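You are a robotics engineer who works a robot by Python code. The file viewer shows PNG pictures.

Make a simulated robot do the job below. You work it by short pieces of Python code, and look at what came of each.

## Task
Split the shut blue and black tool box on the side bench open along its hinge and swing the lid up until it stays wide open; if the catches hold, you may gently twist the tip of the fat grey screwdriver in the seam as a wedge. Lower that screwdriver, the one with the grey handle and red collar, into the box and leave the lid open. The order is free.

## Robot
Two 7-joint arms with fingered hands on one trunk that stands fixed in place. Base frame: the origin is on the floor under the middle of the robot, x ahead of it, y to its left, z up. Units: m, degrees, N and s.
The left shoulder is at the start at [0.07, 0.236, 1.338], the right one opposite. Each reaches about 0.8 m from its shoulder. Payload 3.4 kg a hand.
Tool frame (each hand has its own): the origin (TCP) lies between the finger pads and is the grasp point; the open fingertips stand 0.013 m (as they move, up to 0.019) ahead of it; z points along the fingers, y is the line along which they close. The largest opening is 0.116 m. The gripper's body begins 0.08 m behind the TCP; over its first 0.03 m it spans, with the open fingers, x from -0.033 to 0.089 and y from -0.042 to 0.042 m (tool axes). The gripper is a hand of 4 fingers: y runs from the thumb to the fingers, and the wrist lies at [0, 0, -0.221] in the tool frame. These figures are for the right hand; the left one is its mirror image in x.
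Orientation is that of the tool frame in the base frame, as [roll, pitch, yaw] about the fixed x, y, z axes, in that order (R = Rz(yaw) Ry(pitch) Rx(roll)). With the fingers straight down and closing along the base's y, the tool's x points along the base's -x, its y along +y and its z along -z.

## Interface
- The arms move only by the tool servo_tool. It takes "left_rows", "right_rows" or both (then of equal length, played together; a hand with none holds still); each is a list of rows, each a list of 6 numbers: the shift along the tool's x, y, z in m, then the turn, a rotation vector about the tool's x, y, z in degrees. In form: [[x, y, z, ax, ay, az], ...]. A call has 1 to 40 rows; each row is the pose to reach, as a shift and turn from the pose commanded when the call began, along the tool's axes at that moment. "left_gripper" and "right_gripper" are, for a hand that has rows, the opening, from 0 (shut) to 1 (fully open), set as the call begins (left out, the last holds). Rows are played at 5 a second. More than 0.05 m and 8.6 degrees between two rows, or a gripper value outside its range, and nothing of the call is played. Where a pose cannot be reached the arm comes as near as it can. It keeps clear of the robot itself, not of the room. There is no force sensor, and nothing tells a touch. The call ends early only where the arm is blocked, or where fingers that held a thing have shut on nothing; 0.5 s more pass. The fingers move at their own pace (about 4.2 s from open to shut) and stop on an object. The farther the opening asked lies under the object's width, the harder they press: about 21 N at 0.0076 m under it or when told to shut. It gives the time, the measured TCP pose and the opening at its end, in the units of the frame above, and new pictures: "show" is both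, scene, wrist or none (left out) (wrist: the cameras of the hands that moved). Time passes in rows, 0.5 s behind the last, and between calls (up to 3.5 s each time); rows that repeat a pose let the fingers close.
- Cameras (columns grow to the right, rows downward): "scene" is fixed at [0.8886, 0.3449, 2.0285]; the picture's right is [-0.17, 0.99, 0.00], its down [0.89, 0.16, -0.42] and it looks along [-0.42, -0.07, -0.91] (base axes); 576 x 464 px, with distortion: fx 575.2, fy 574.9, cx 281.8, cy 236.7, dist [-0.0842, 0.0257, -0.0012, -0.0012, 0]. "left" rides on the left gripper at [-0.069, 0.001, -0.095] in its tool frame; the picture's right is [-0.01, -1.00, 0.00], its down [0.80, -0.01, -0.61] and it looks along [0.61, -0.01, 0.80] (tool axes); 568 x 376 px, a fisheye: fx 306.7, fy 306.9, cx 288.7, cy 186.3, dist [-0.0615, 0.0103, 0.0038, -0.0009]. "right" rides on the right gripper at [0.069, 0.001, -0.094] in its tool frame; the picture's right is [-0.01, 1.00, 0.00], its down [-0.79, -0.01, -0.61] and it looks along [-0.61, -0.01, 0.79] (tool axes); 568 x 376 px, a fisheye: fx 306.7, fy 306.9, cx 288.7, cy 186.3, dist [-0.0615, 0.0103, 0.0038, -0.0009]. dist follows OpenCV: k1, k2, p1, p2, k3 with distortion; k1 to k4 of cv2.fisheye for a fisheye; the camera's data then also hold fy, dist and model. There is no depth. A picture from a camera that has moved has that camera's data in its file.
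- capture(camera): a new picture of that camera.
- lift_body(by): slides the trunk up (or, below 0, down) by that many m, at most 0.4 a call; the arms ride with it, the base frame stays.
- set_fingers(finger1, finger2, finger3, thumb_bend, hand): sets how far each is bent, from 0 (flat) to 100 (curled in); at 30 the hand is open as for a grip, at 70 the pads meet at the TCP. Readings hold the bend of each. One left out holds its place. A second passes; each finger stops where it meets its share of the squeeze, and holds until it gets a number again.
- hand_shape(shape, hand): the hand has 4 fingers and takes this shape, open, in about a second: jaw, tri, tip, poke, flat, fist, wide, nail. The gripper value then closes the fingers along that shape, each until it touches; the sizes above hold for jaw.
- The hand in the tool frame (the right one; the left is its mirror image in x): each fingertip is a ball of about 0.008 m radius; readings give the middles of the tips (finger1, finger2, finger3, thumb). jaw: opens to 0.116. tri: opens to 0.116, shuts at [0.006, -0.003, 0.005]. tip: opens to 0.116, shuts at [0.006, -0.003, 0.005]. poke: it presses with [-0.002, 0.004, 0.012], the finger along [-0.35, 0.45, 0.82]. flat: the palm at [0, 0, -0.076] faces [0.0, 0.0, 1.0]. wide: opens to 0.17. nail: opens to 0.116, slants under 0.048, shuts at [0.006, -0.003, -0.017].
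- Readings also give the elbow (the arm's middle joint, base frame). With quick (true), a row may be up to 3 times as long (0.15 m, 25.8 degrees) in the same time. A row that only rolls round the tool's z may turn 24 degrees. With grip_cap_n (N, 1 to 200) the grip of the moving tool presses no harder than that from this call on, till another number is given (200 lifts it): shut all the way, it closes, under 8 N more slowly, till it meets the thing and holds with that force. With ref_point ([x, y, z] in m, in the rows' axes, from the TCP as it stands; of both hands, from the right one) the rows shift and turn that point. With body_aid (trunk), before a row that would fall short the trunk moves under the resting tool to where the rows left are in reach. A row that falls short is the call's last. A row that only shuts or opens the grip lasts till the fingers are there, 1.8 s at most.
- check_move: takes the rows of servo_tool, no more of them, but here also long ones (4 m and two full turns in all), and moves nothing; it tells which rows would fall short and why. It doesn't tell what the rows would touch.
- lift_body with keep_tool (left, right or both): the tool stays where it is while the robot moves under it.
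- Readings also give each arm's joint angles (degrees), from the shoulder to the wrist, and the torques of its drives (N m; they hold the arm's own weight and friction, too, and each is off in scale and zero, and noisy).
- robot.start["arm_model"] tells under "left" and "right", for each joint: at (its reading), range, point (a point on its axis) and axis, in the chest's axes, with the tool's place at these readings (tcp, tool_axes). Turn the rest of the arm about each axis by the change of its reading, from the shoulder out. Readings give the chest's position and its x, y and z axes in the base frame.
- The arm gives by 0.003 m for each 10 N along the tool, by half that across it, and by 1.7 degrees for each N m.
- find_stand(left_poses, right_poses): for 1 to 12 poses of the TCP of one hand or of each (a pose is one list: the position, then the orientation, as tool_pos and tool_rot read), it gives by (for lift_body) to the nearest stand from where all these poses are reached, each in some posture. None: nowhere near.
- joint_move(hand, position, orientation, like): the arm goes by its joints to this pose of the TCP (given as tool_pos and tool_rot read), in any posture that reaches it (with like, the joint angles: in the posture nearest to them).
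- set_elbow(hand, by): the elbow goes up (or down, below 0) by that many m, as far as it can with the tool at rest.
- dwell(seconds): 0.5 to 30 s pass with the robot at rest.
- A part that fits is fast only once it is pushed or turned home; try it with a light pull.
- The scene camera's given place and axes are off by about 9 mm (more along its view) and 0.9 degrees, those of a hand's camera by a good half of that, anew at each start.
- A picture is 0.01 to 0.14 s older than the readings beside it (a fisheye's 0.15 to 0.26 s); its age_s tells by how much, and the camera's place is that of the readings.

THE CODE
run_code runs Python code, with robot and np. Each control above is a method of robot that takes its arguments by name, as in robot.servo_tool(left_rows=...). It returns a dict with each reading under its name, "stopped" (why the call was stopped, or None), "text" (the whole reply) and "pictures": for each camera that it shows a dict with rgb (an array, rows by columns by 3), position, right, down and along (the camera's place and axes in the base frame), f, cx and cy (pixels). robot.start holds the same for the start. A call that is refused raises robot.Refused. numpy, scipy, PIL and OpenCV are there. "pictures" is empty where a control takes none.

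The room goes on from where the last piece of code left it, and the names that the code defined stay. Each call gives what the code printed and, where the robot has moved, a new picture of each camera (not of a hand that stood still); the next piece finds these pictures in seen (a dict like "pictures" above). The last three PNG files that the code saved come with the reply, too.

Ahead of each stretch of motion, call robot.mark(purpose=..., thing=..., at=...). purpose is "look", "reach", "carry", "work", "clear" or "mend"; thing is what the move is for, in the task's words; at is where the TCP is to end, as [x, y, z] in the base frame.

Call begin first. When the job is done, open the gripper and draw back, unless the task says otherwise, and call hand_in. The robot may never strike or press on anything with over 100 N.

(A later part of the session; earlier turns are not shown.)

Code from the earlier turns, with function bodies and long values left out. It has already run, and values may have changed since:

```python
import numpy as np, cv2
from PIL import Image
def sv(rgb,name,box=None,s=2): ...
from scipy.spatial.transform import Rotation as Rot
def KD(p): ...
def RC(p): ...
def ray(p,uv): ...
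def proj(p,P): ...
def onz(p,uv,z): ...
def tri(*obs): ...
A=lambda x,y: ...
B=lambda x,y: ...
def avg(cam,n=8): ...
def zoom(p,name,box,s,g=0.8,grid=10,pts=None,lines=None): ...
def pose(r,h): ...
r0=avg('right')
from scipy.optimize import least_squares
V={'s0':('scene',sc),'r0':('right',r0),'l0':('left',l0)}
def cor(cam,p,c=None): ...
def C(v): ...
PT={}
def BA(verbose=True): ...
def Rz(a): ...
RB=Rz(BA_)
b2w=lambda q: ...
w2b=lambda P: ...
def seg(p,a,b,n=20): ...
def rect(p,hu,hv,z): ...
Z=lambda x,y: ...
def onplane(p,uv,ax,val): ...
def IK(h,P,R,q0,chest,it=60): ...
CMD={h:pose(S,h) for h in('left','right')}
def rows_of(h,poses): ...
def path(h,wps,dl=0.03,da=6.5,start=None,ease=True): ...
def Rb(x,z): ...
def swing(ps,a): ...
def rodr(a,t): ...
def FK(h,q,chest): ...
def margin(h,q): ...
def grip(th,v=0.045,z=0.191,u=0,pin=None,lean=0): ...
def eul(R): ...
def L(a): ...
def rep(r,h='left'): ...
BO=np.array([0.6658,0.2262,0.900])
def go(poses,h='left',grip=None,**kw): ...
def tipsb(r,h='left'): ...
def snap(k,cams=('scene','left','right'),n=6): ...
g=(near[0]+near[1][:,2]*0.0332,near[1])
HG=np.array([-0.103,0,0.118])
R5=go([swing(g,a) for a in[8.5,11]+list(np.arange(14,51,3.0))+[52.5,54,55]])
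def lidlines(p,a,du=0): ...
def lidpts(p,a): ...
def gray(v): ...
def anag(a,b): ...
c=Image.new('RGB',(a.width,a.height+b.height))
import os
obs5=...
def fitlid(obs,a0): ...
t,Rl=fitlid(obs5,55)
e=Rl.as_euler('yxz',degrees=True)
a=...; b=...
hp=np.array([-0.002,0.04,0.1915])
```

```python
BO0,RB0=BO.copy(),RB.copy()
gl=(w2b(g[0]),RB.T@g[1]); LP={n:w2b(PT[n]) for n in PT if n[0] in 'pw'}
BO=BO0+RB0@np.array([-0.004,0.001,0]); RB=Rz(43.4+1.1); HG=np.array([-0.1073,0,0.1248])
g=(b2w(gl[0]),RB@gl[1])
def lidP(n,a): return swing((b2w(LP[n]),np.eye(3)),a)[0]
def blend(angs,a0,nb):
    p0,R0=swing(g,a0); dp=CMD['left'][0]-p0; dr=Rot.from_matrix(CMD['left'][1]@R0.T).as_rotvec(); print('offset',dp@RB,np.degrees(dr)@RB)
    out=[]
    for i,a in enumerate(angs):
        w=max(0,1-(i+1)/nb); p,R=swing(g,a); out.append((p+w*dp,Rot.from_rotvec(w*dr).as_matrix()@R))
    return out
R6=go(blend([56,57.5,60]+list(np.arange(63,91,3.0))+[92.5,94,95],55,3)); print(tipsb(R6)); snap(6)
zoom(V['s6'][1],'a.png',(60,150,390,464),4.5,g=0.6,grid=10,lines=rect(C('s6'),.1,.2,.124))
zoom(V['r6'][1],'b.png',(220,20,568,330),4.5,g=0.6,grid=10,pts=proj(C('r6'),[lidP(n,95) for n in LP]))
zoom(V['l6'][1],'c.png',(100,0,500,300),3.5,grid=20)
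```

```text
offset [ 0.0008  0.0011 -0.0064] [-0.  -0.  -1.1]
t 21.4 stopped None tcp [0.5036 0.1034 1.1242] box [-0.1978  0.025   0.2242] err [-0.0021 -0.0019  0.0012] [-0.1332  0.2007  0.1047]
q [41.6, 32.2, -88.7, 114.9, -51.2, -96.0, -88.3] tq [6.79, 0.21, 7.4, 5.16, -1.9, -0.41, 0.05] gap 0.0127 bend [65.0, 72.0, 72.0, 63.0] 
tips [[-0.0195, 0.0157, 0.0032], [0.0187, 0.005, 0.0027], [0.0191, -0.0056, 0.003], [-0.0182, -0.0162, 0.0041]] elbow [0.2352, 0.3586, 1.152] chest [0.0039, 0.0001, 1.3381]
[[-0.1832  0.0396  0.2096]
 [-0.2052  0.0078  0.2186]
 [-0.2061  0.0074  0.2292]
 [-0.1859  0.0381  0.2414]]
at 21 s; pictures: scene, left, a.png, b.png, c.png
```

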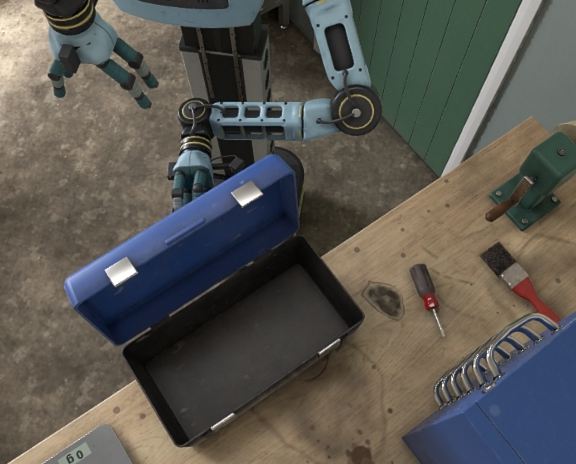

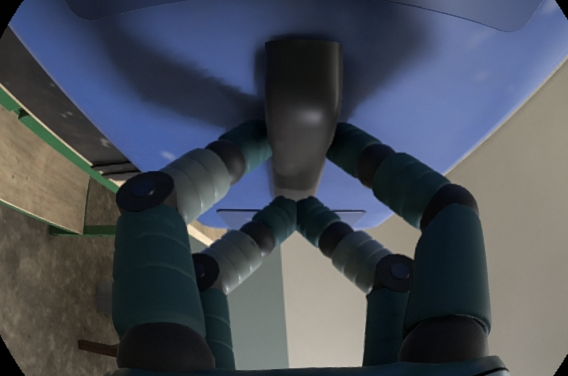

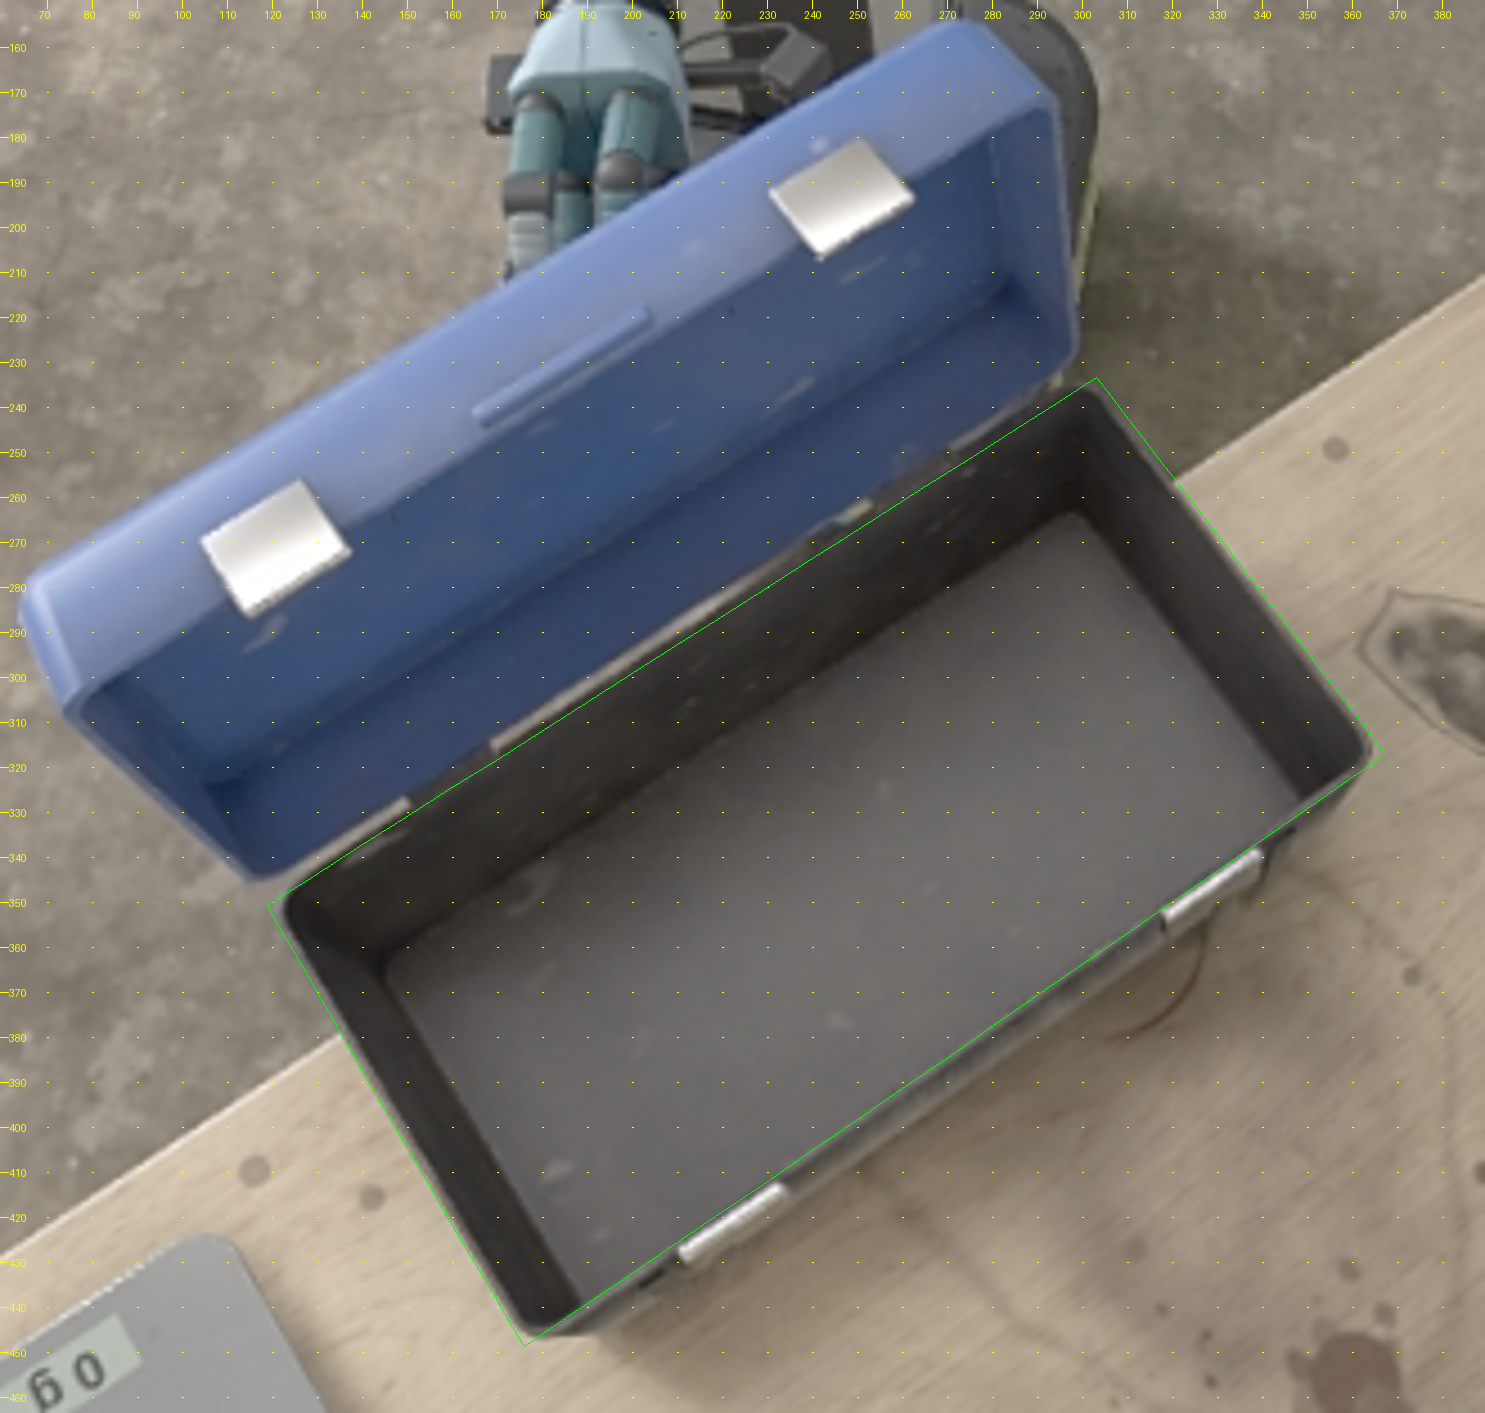

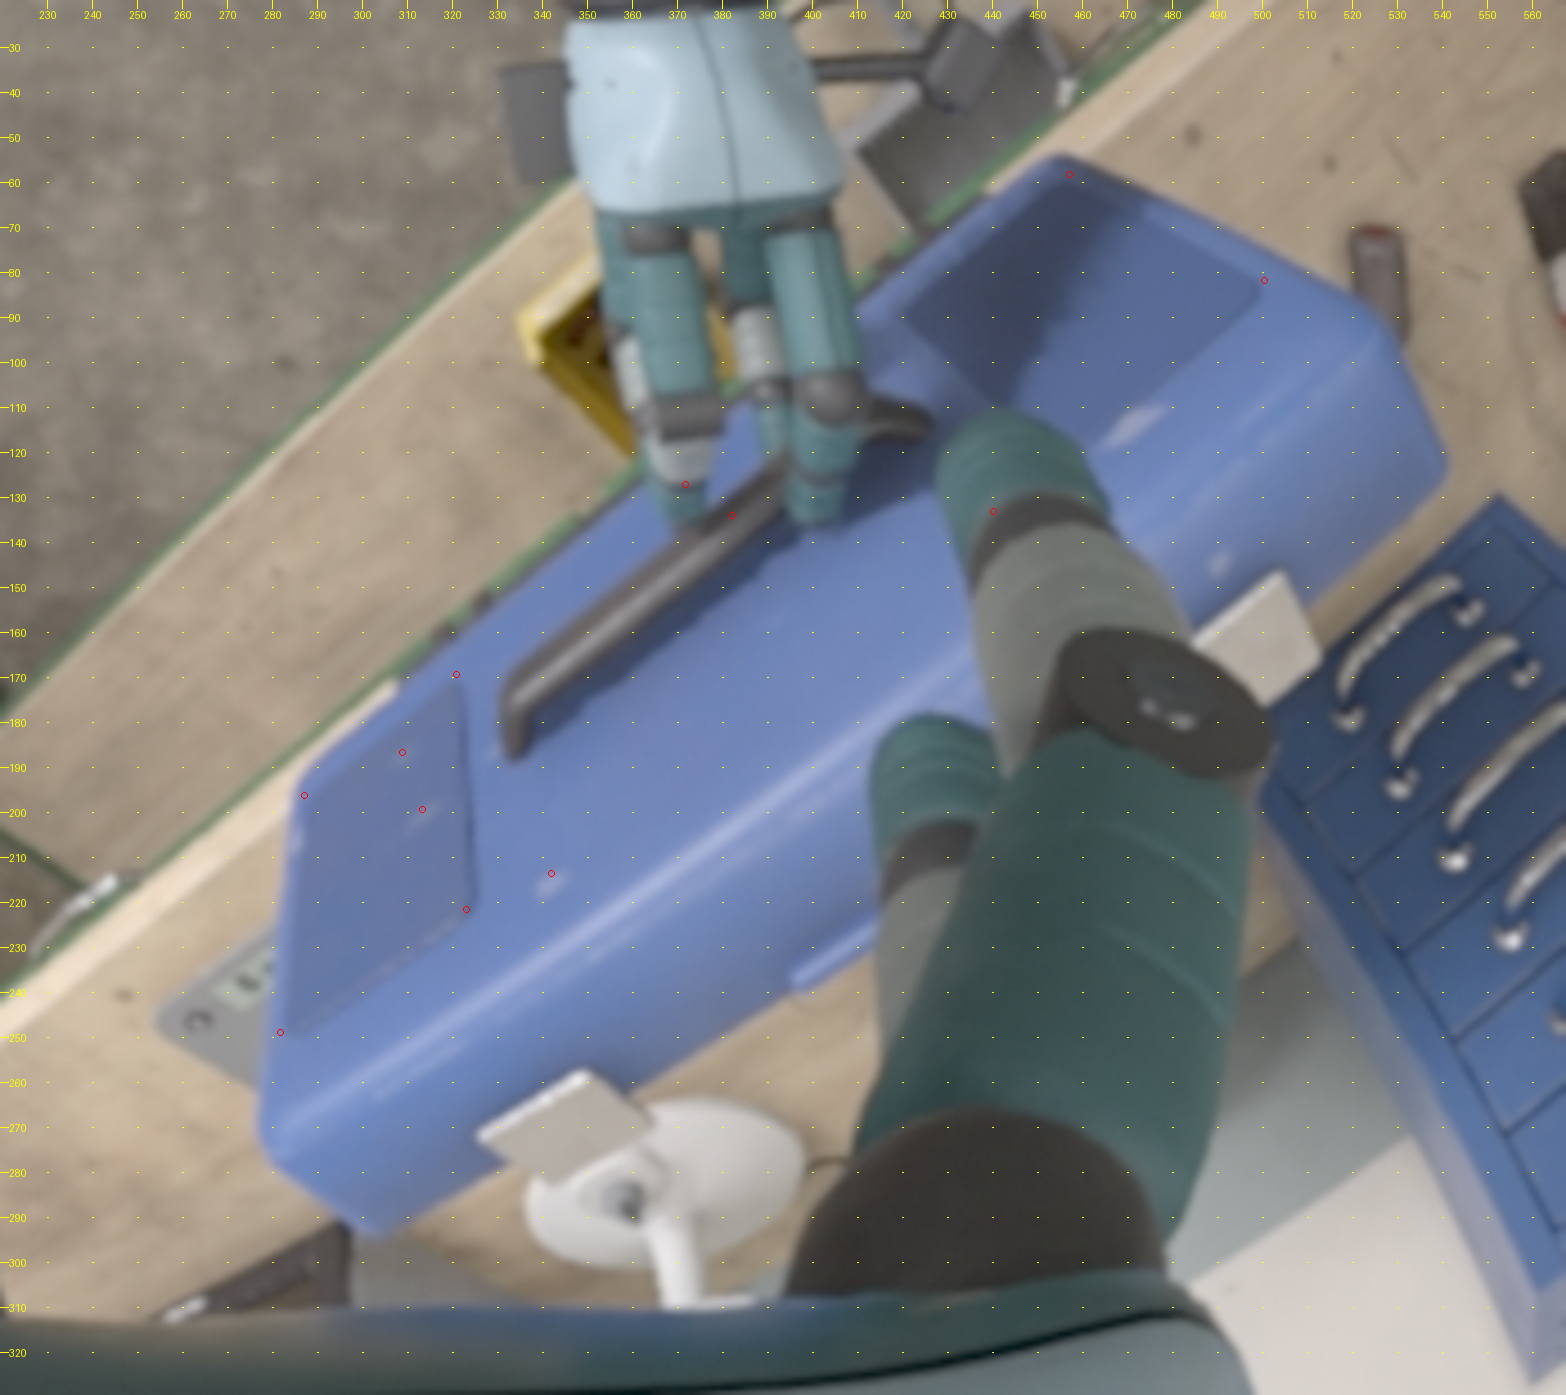

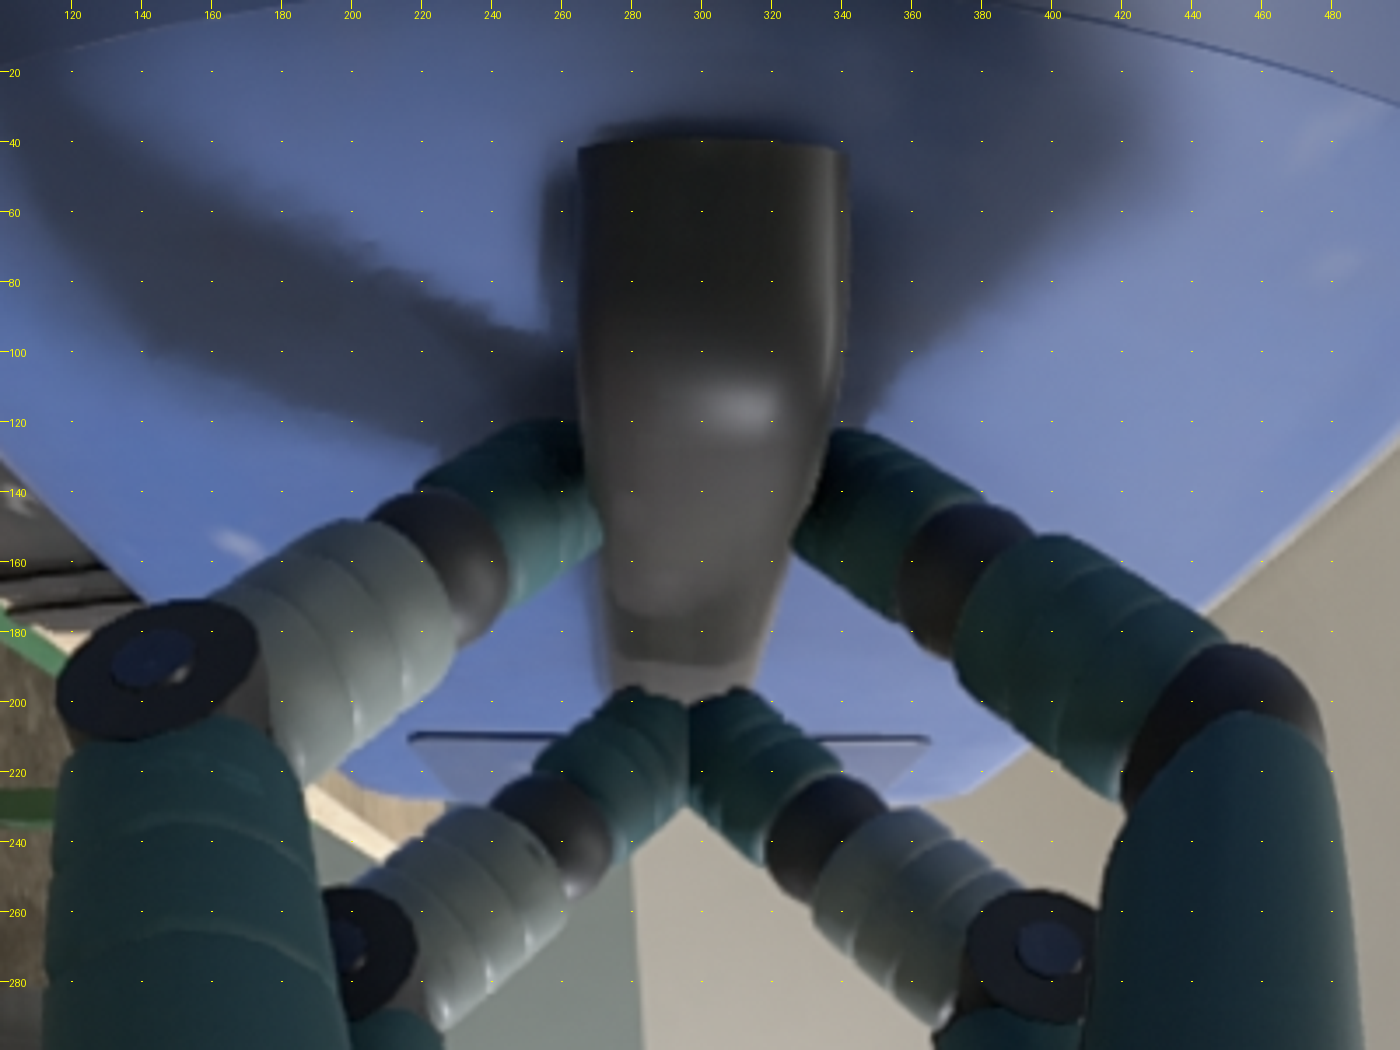

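```python
def track(va,vb,uvs,w=9):
    a=gray(va).astype(np.uint8); b=gray(vb).astype(np.uint8)
    p0=np.array(uvs,np.float32)[:,None]; p1,st,er=cv2.calcOpticalFlowPyrLK(a,b,p0,None,winSize=(2*w+1,2*w+1),maxLevel=2)
    return (p1-p0)[:,0]
BASEUV=[(211,428),(233,414),(318,353),(339,339),(362,316),(178,444)]
LIDUV=np.array([(104.5,269),(126.5,256),(230.5,192),(251,180)])
def lidang(v,uvs):
    out=[]
    for uv in uvs:
        o,d=ray(C(v),uv); o=(w2b(o)-HG)[[0,2]]; d=(d@RB)[[0,2]]; a=d@d;b=2*o@d;c=o@o-RL**2
        X=o+d*(-b-np.sqrt(b*b-4*a*c))/(2*a); out.append(np.degrees(np.arctan2(X[1],X[0]))-AL)
    return np.round(out,1)
X=np.mean([w2b(x)-HG for x in[(0.5724,0.3177,1.2095),(0.7563,0.1328,1.2081)]],0); RL=np.hypot(X[0],X[2]); AL=np.degrees(np.arctan2(X[2],X[0]))-53.2
print(RL,AL,lidang('s6',LIDUV),track('s5','s6',BASEUV))
R7=go([swing(g,a) for a in(96.5,98.3,100,101.6,103)]); print(tipsb(R7)); snap(7)
print('base',track('s6','s7',BASEUV)); LIDUV7=LIDUV+track('s6','s7',LIDUV); print(lidang('s7',LIDUV7))
zoom(V['s7'][1],'a.png',(40,130,390,464),4,g=0.6,grid=10,lines=rect(C('s7'),.1,.2,.124),pts=LIDUV7)
zoom(V['l7'][1],'c.png',(0,0,500,300),3,grid=20)
```

```text
0.21415829161981856 6.02436522755913 [94.9 94.7 95.4 95.2] [[ 29.7439 -71.4489]
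 [-96.5745 -33.0654]
 [  3.1091 -94.9461]
 [  0.0767  -0.1628]
 [ -0.4592   0.1092]
 [  0.0397  -0.2375]]
t 22.9 stopped None tcp [0.4946 0.095  1.1095] box [-0.2101  0.0253  0.2095] err [-0.0016 -0.0016 -0.0002] [ 0.1369  0.0991 -0.0564]
q [40.8, 29.6, -93.2, 108.3, -59.8, -97.6, -87.8] tq [6.83, 0.96, 7.5, 5.28, -1.91, -0.53, 0.02] gap 0.0127 bend [65.0, 72.0, 72.0, 63.0] 
tips [[-0.0195, 0.0157, 0.0032], [0.0187, 0.005, 0.0027], [0.0191, -0.0056, 0.003], [-0.0182, -0.0162, 0.0041]] elbow [0.2337, 0.3457, 1.146] chest [0.004, -0.0006, 1.3374]
[[-0.1936  0.04    0.1972]
 [-0.2167  0.0082  0.2028]
 [-0.219   0.0077  0.2132]
 [-0.2007  0.0383  0.2283]]
base [[-0.0033  0.0092]
 [ 0.0012  0.0087]
 [ 0.0265  0.0137]
 [ 0.0097  0.0286]
 [ 0.0132  0.018 ]
 [-0.0037 -0.019 ]]
[102.7 102.5 103.  101. ]
at 23 s; pictures: scene, left, a.png, c.png
```

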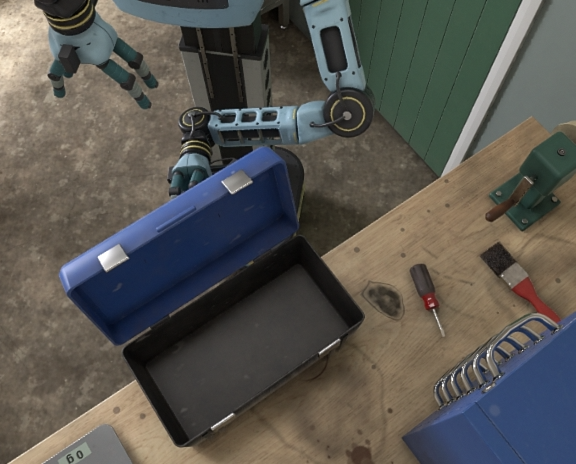

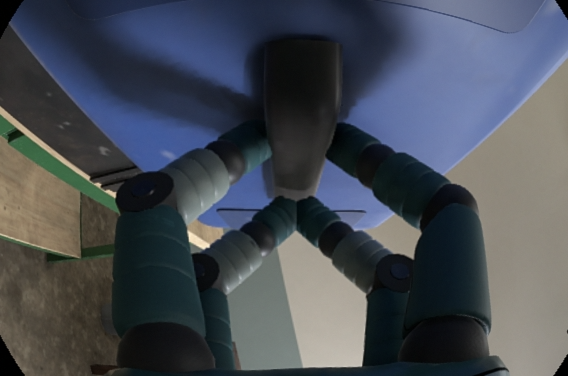

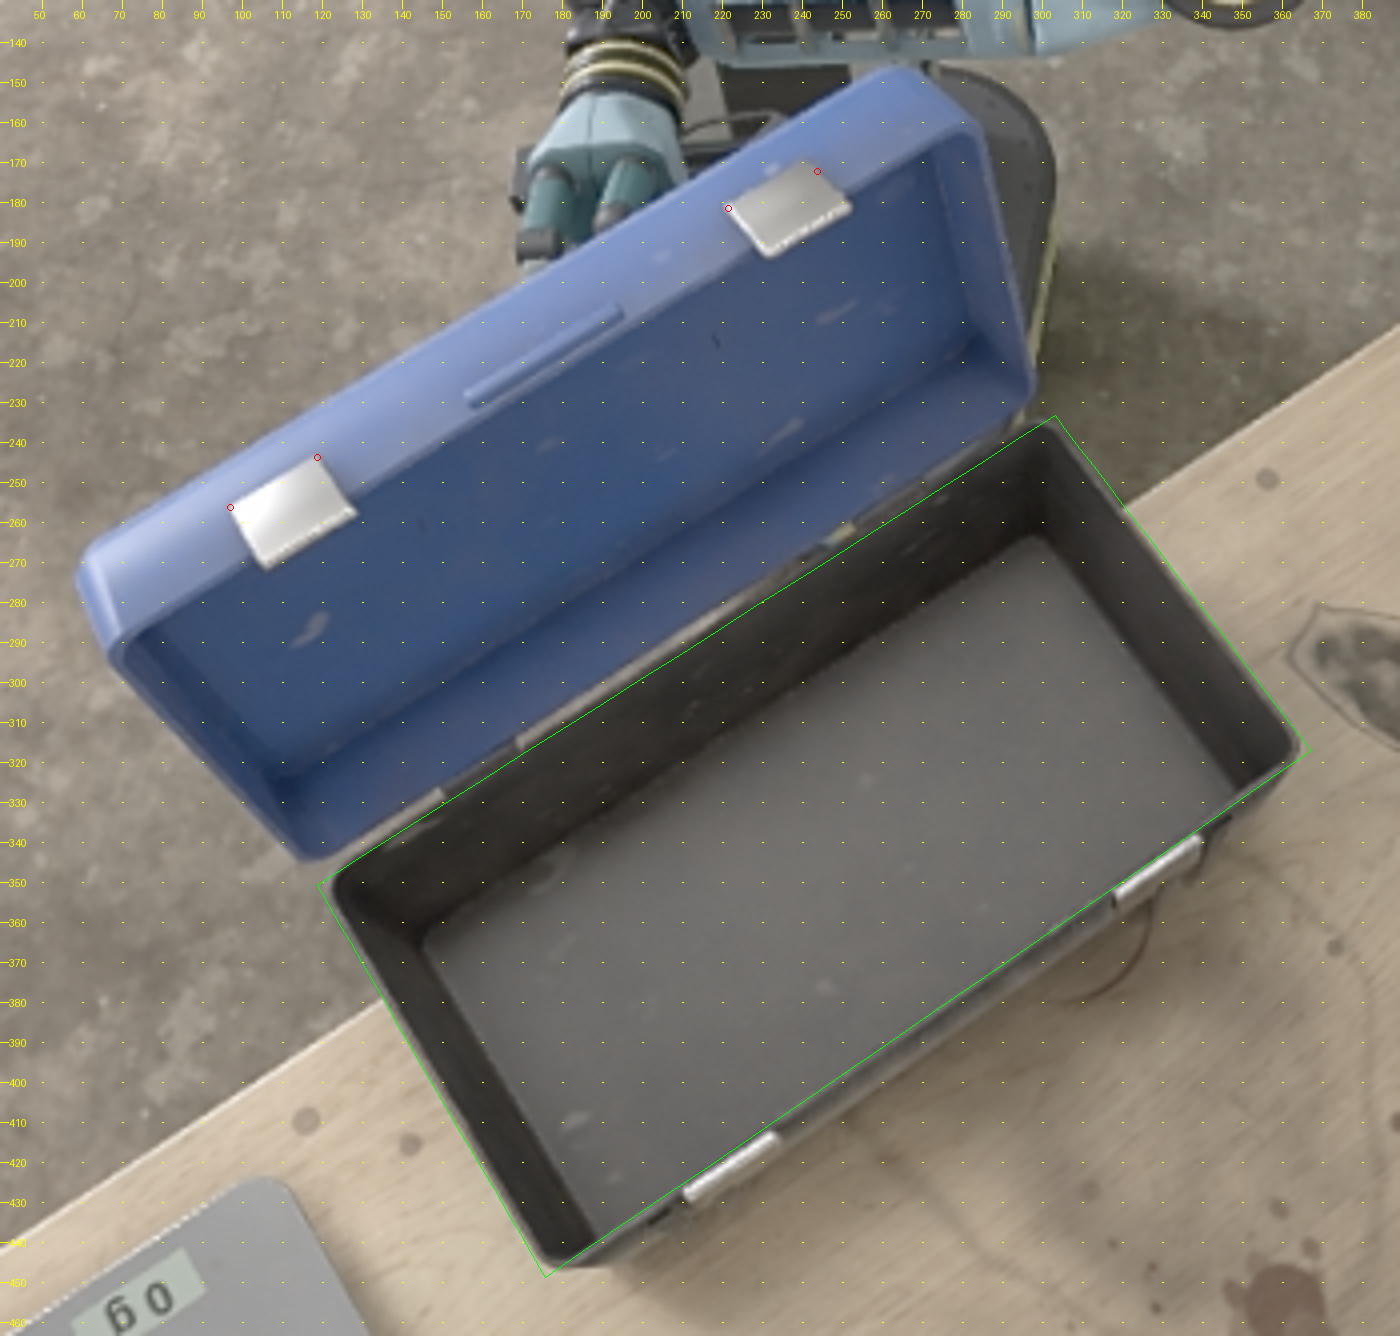

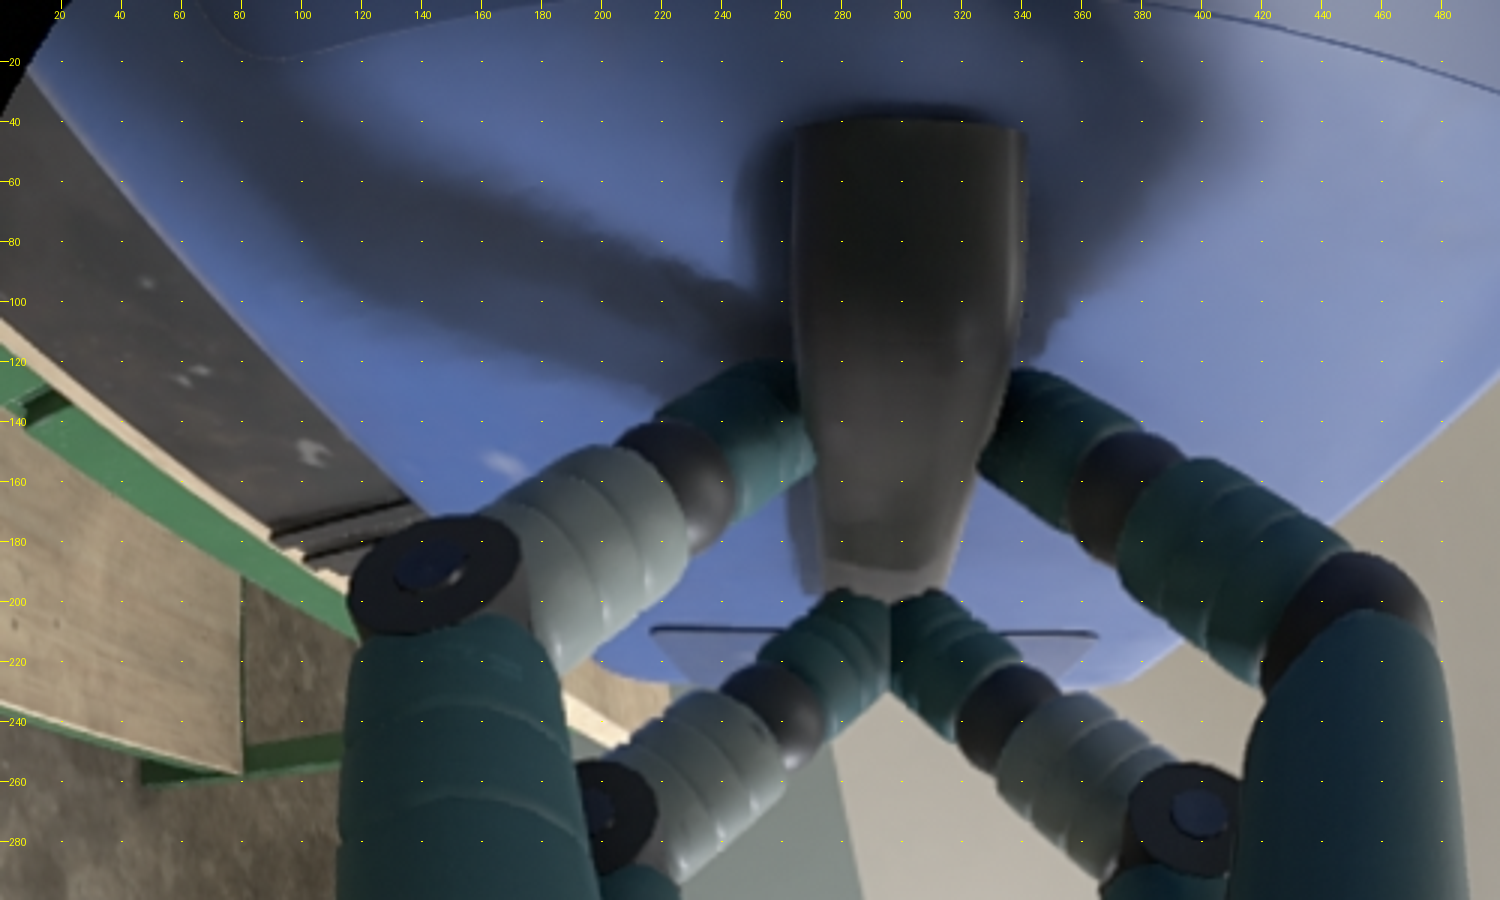

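```python
last='s7'; uv=LIDUV7[:3].copy(); ang=103
for k,a in[(8,107),(9,111)]:
    r=go([swing(g,x) for x in np.linspace(ang,a,4)[1:]]); ang=a; snap(k,('scene','left'))
    b=track('s7','s%d'%k,BASEUV); uv=uv+track(last,'s%d'%k,uv); last='s%d'%k
    print(a,'base',b.ravel(),'lid',lidang(last,uv))
    if np.abs(b).max()>0.2: break
zoom(V[last][1],'a.png',(40,120,390,464),4,g=0.6,grid=10,lines=rect(C('s7'),.1,.2,.124),pts=uv)
zoom(V['l%d'%k][1],'c.png',(0,0,500,300),3,grid=20)
```

```text
t 24.0 stopped None tcp [0.4913 0.0922 1.103 ] box [-0.2144  0.0257  0.203 ] err [-0.0002 -0.0013  0.0006] [0.0741 0.0484 0.0545]
q [40.5, 28.2, -95.0, 104.5, -63.4, -98.2, -87.6] tq [5.04, 0.47, 4.85, 5.08, -0.43, -0.11, 0.04] gap 0.0122 bend [65.0, 72.0, 72.0, 63.0] 
tips [[-0.019, 0.0145, 0.0036], [0.0187, 0.005, 0.0027], [0.0191, -0.0056, 0.003], [-0.0182, -0.0162, 0.0041]] elbow [0.2342, 0.337, 1.1429] chest [0.003, 0.0008, 1.3384]
107 base [-0.4406 -0.5273 -0.445  -0.504  -0.1357 -0.5891 -0.2651 -0.429  -0.185
 -0.4845 -0.3777 -0.464 ] lid [105.3 105.  105.1]
at 24 s; pictures: scene, left, a.png, c.png
```

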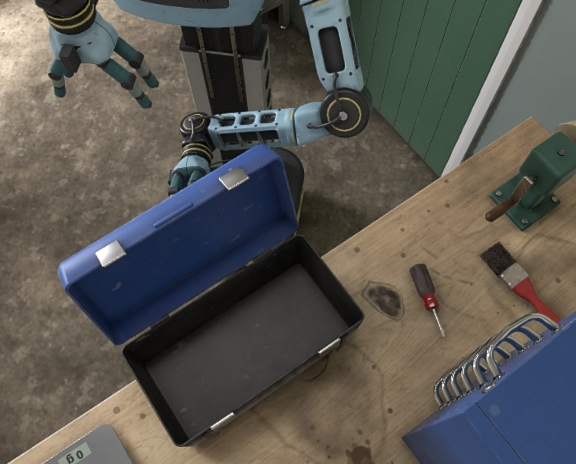

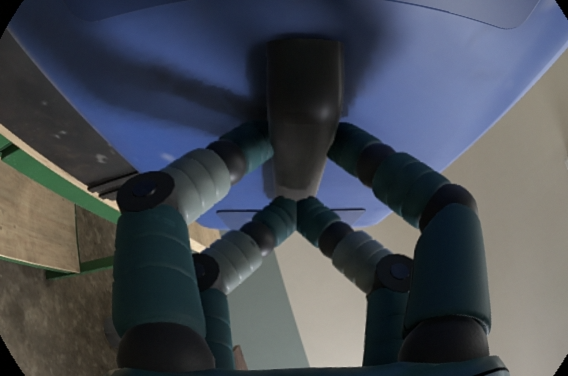

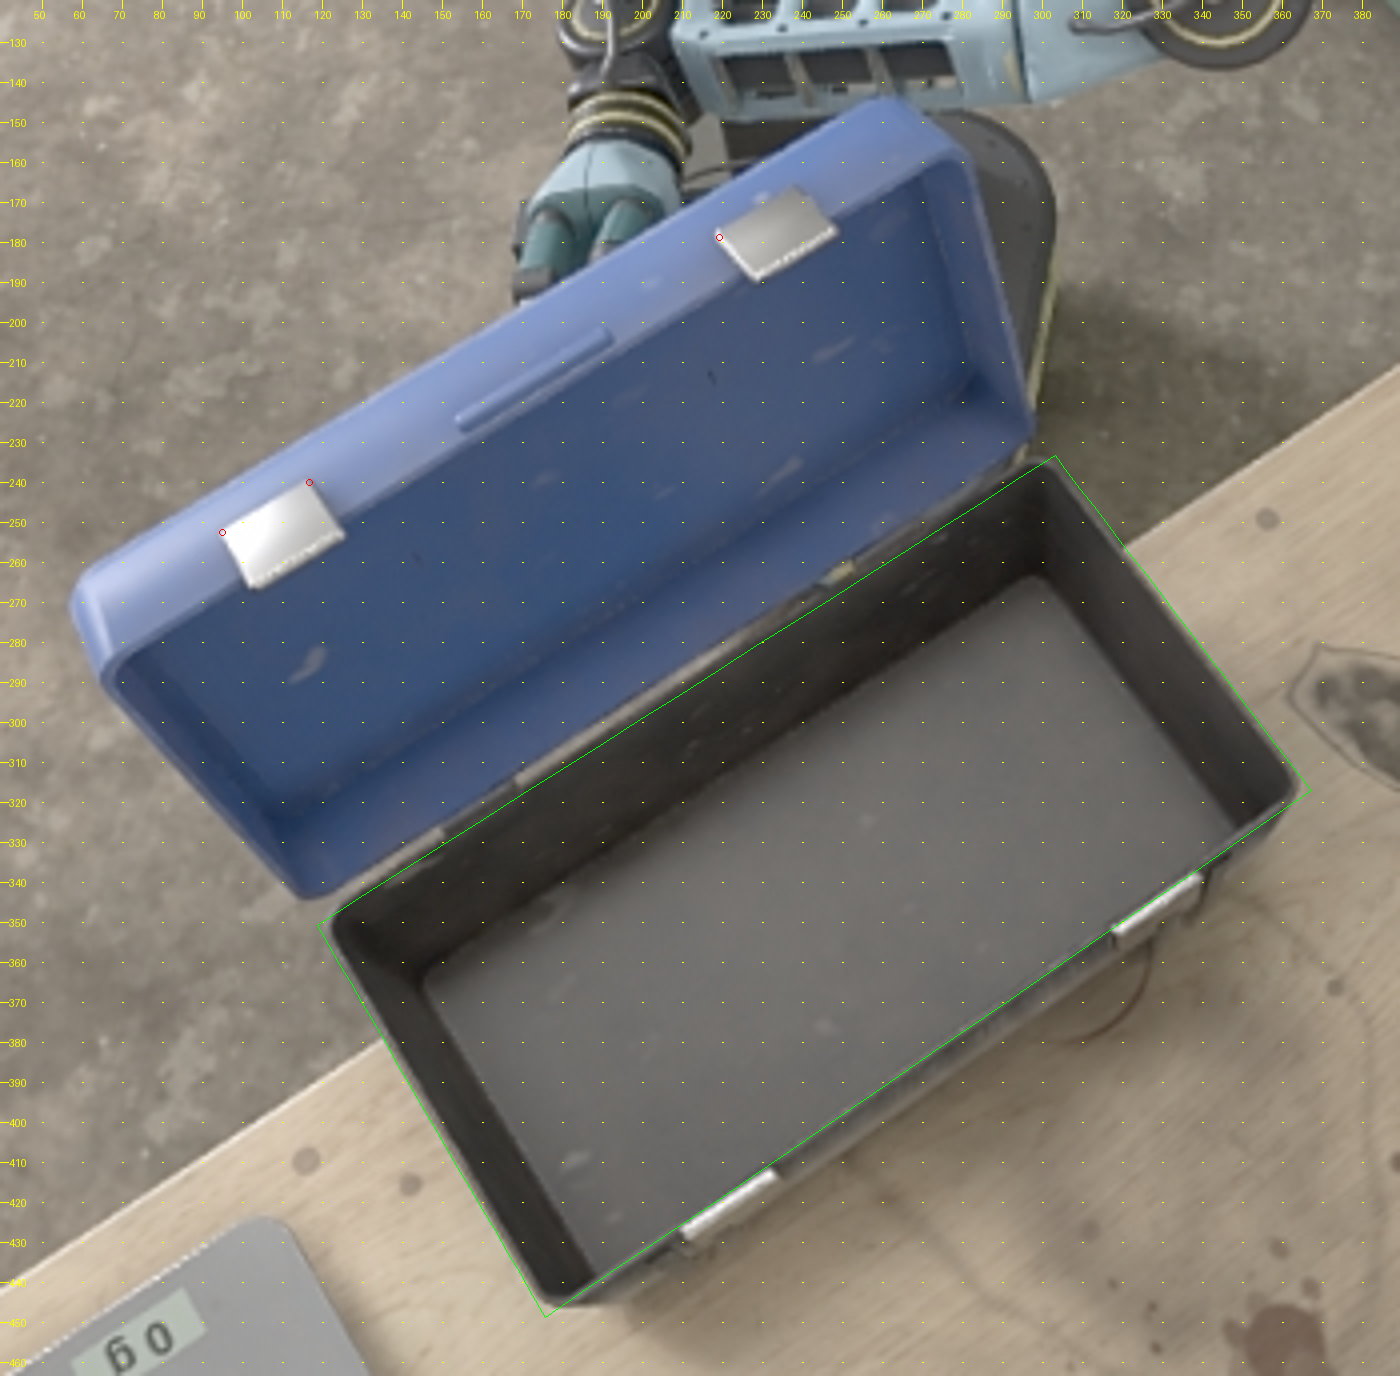

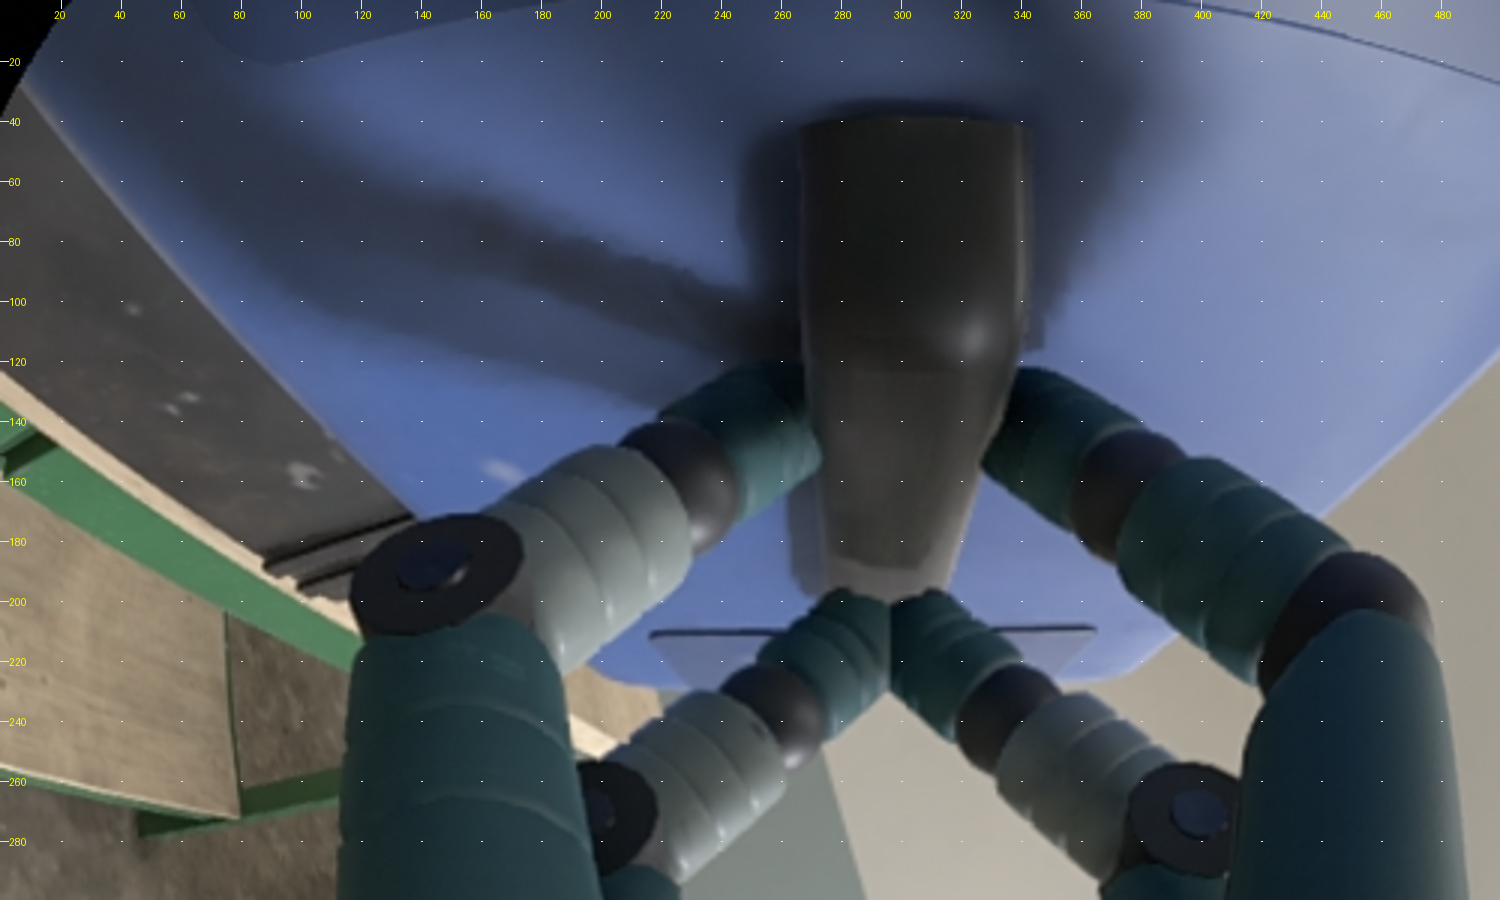

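```python
p,R=CMD['left']
robot.mark(purpose='clear',thing='handle on the lid of the tool box',at=L(p-R[:,2]*0.06))
R9=go([CMD['left']],grip=0.4); print(tipsb(R9)); snap(9,('scene','left'))
print('base',track('s7','s9',BASEUV).ravel(),'lid',lidang('s9',LIDUV7[:3]+track('s7','s9',LIDUV7[:3])))
zoom(V['s9'][1],'a.png',(395,250,460,350),12,g=0.8,grid=5)
```

```text
t 26.0 stopped None tcp [0.4918 0.0932 1.1029] box [-0.2133  0.026   0.2029] err [ 0.0008 -0.0009  0.0005] [0.1261 0.1323 0.0705]
q [40.4, 28.3, -95.1, 104.5, -63.5, -98.2, -87.4] tq [6.07, -0.09, 5.93, 5.61, -1.22, -0.02, 0.08] gap 0.0466 bend [54.0, 54.0, 54.0, 54.0] 
tips [[-0.0195, 0.0315, 0.005], [0.0195, 0.0313, 0.0043], [0.0192, -0.0312, 0.0036], [-0.018, -0.032, 0.0057]] elbow [0.2296, 0.3431, 1.1455] chest [0.0033, 0.0008, 1.3385]
[[-0.19    0.0397  0.1771]
 [-0.211   0.0074  0.1709]
 [-0.2295  0.0079  0.2306]
 [-0.2087  0.0379  0.2378]]
base [ 0.0122 -0.0004  0.0052  0.003  -0.0263  0.0646  0.0127  0.0562  0.0714
  0.0662  0.0133 -0.0112] lid [104.6 104.3 104.5]
at 26 s; pictures: scene, left, a.png
```

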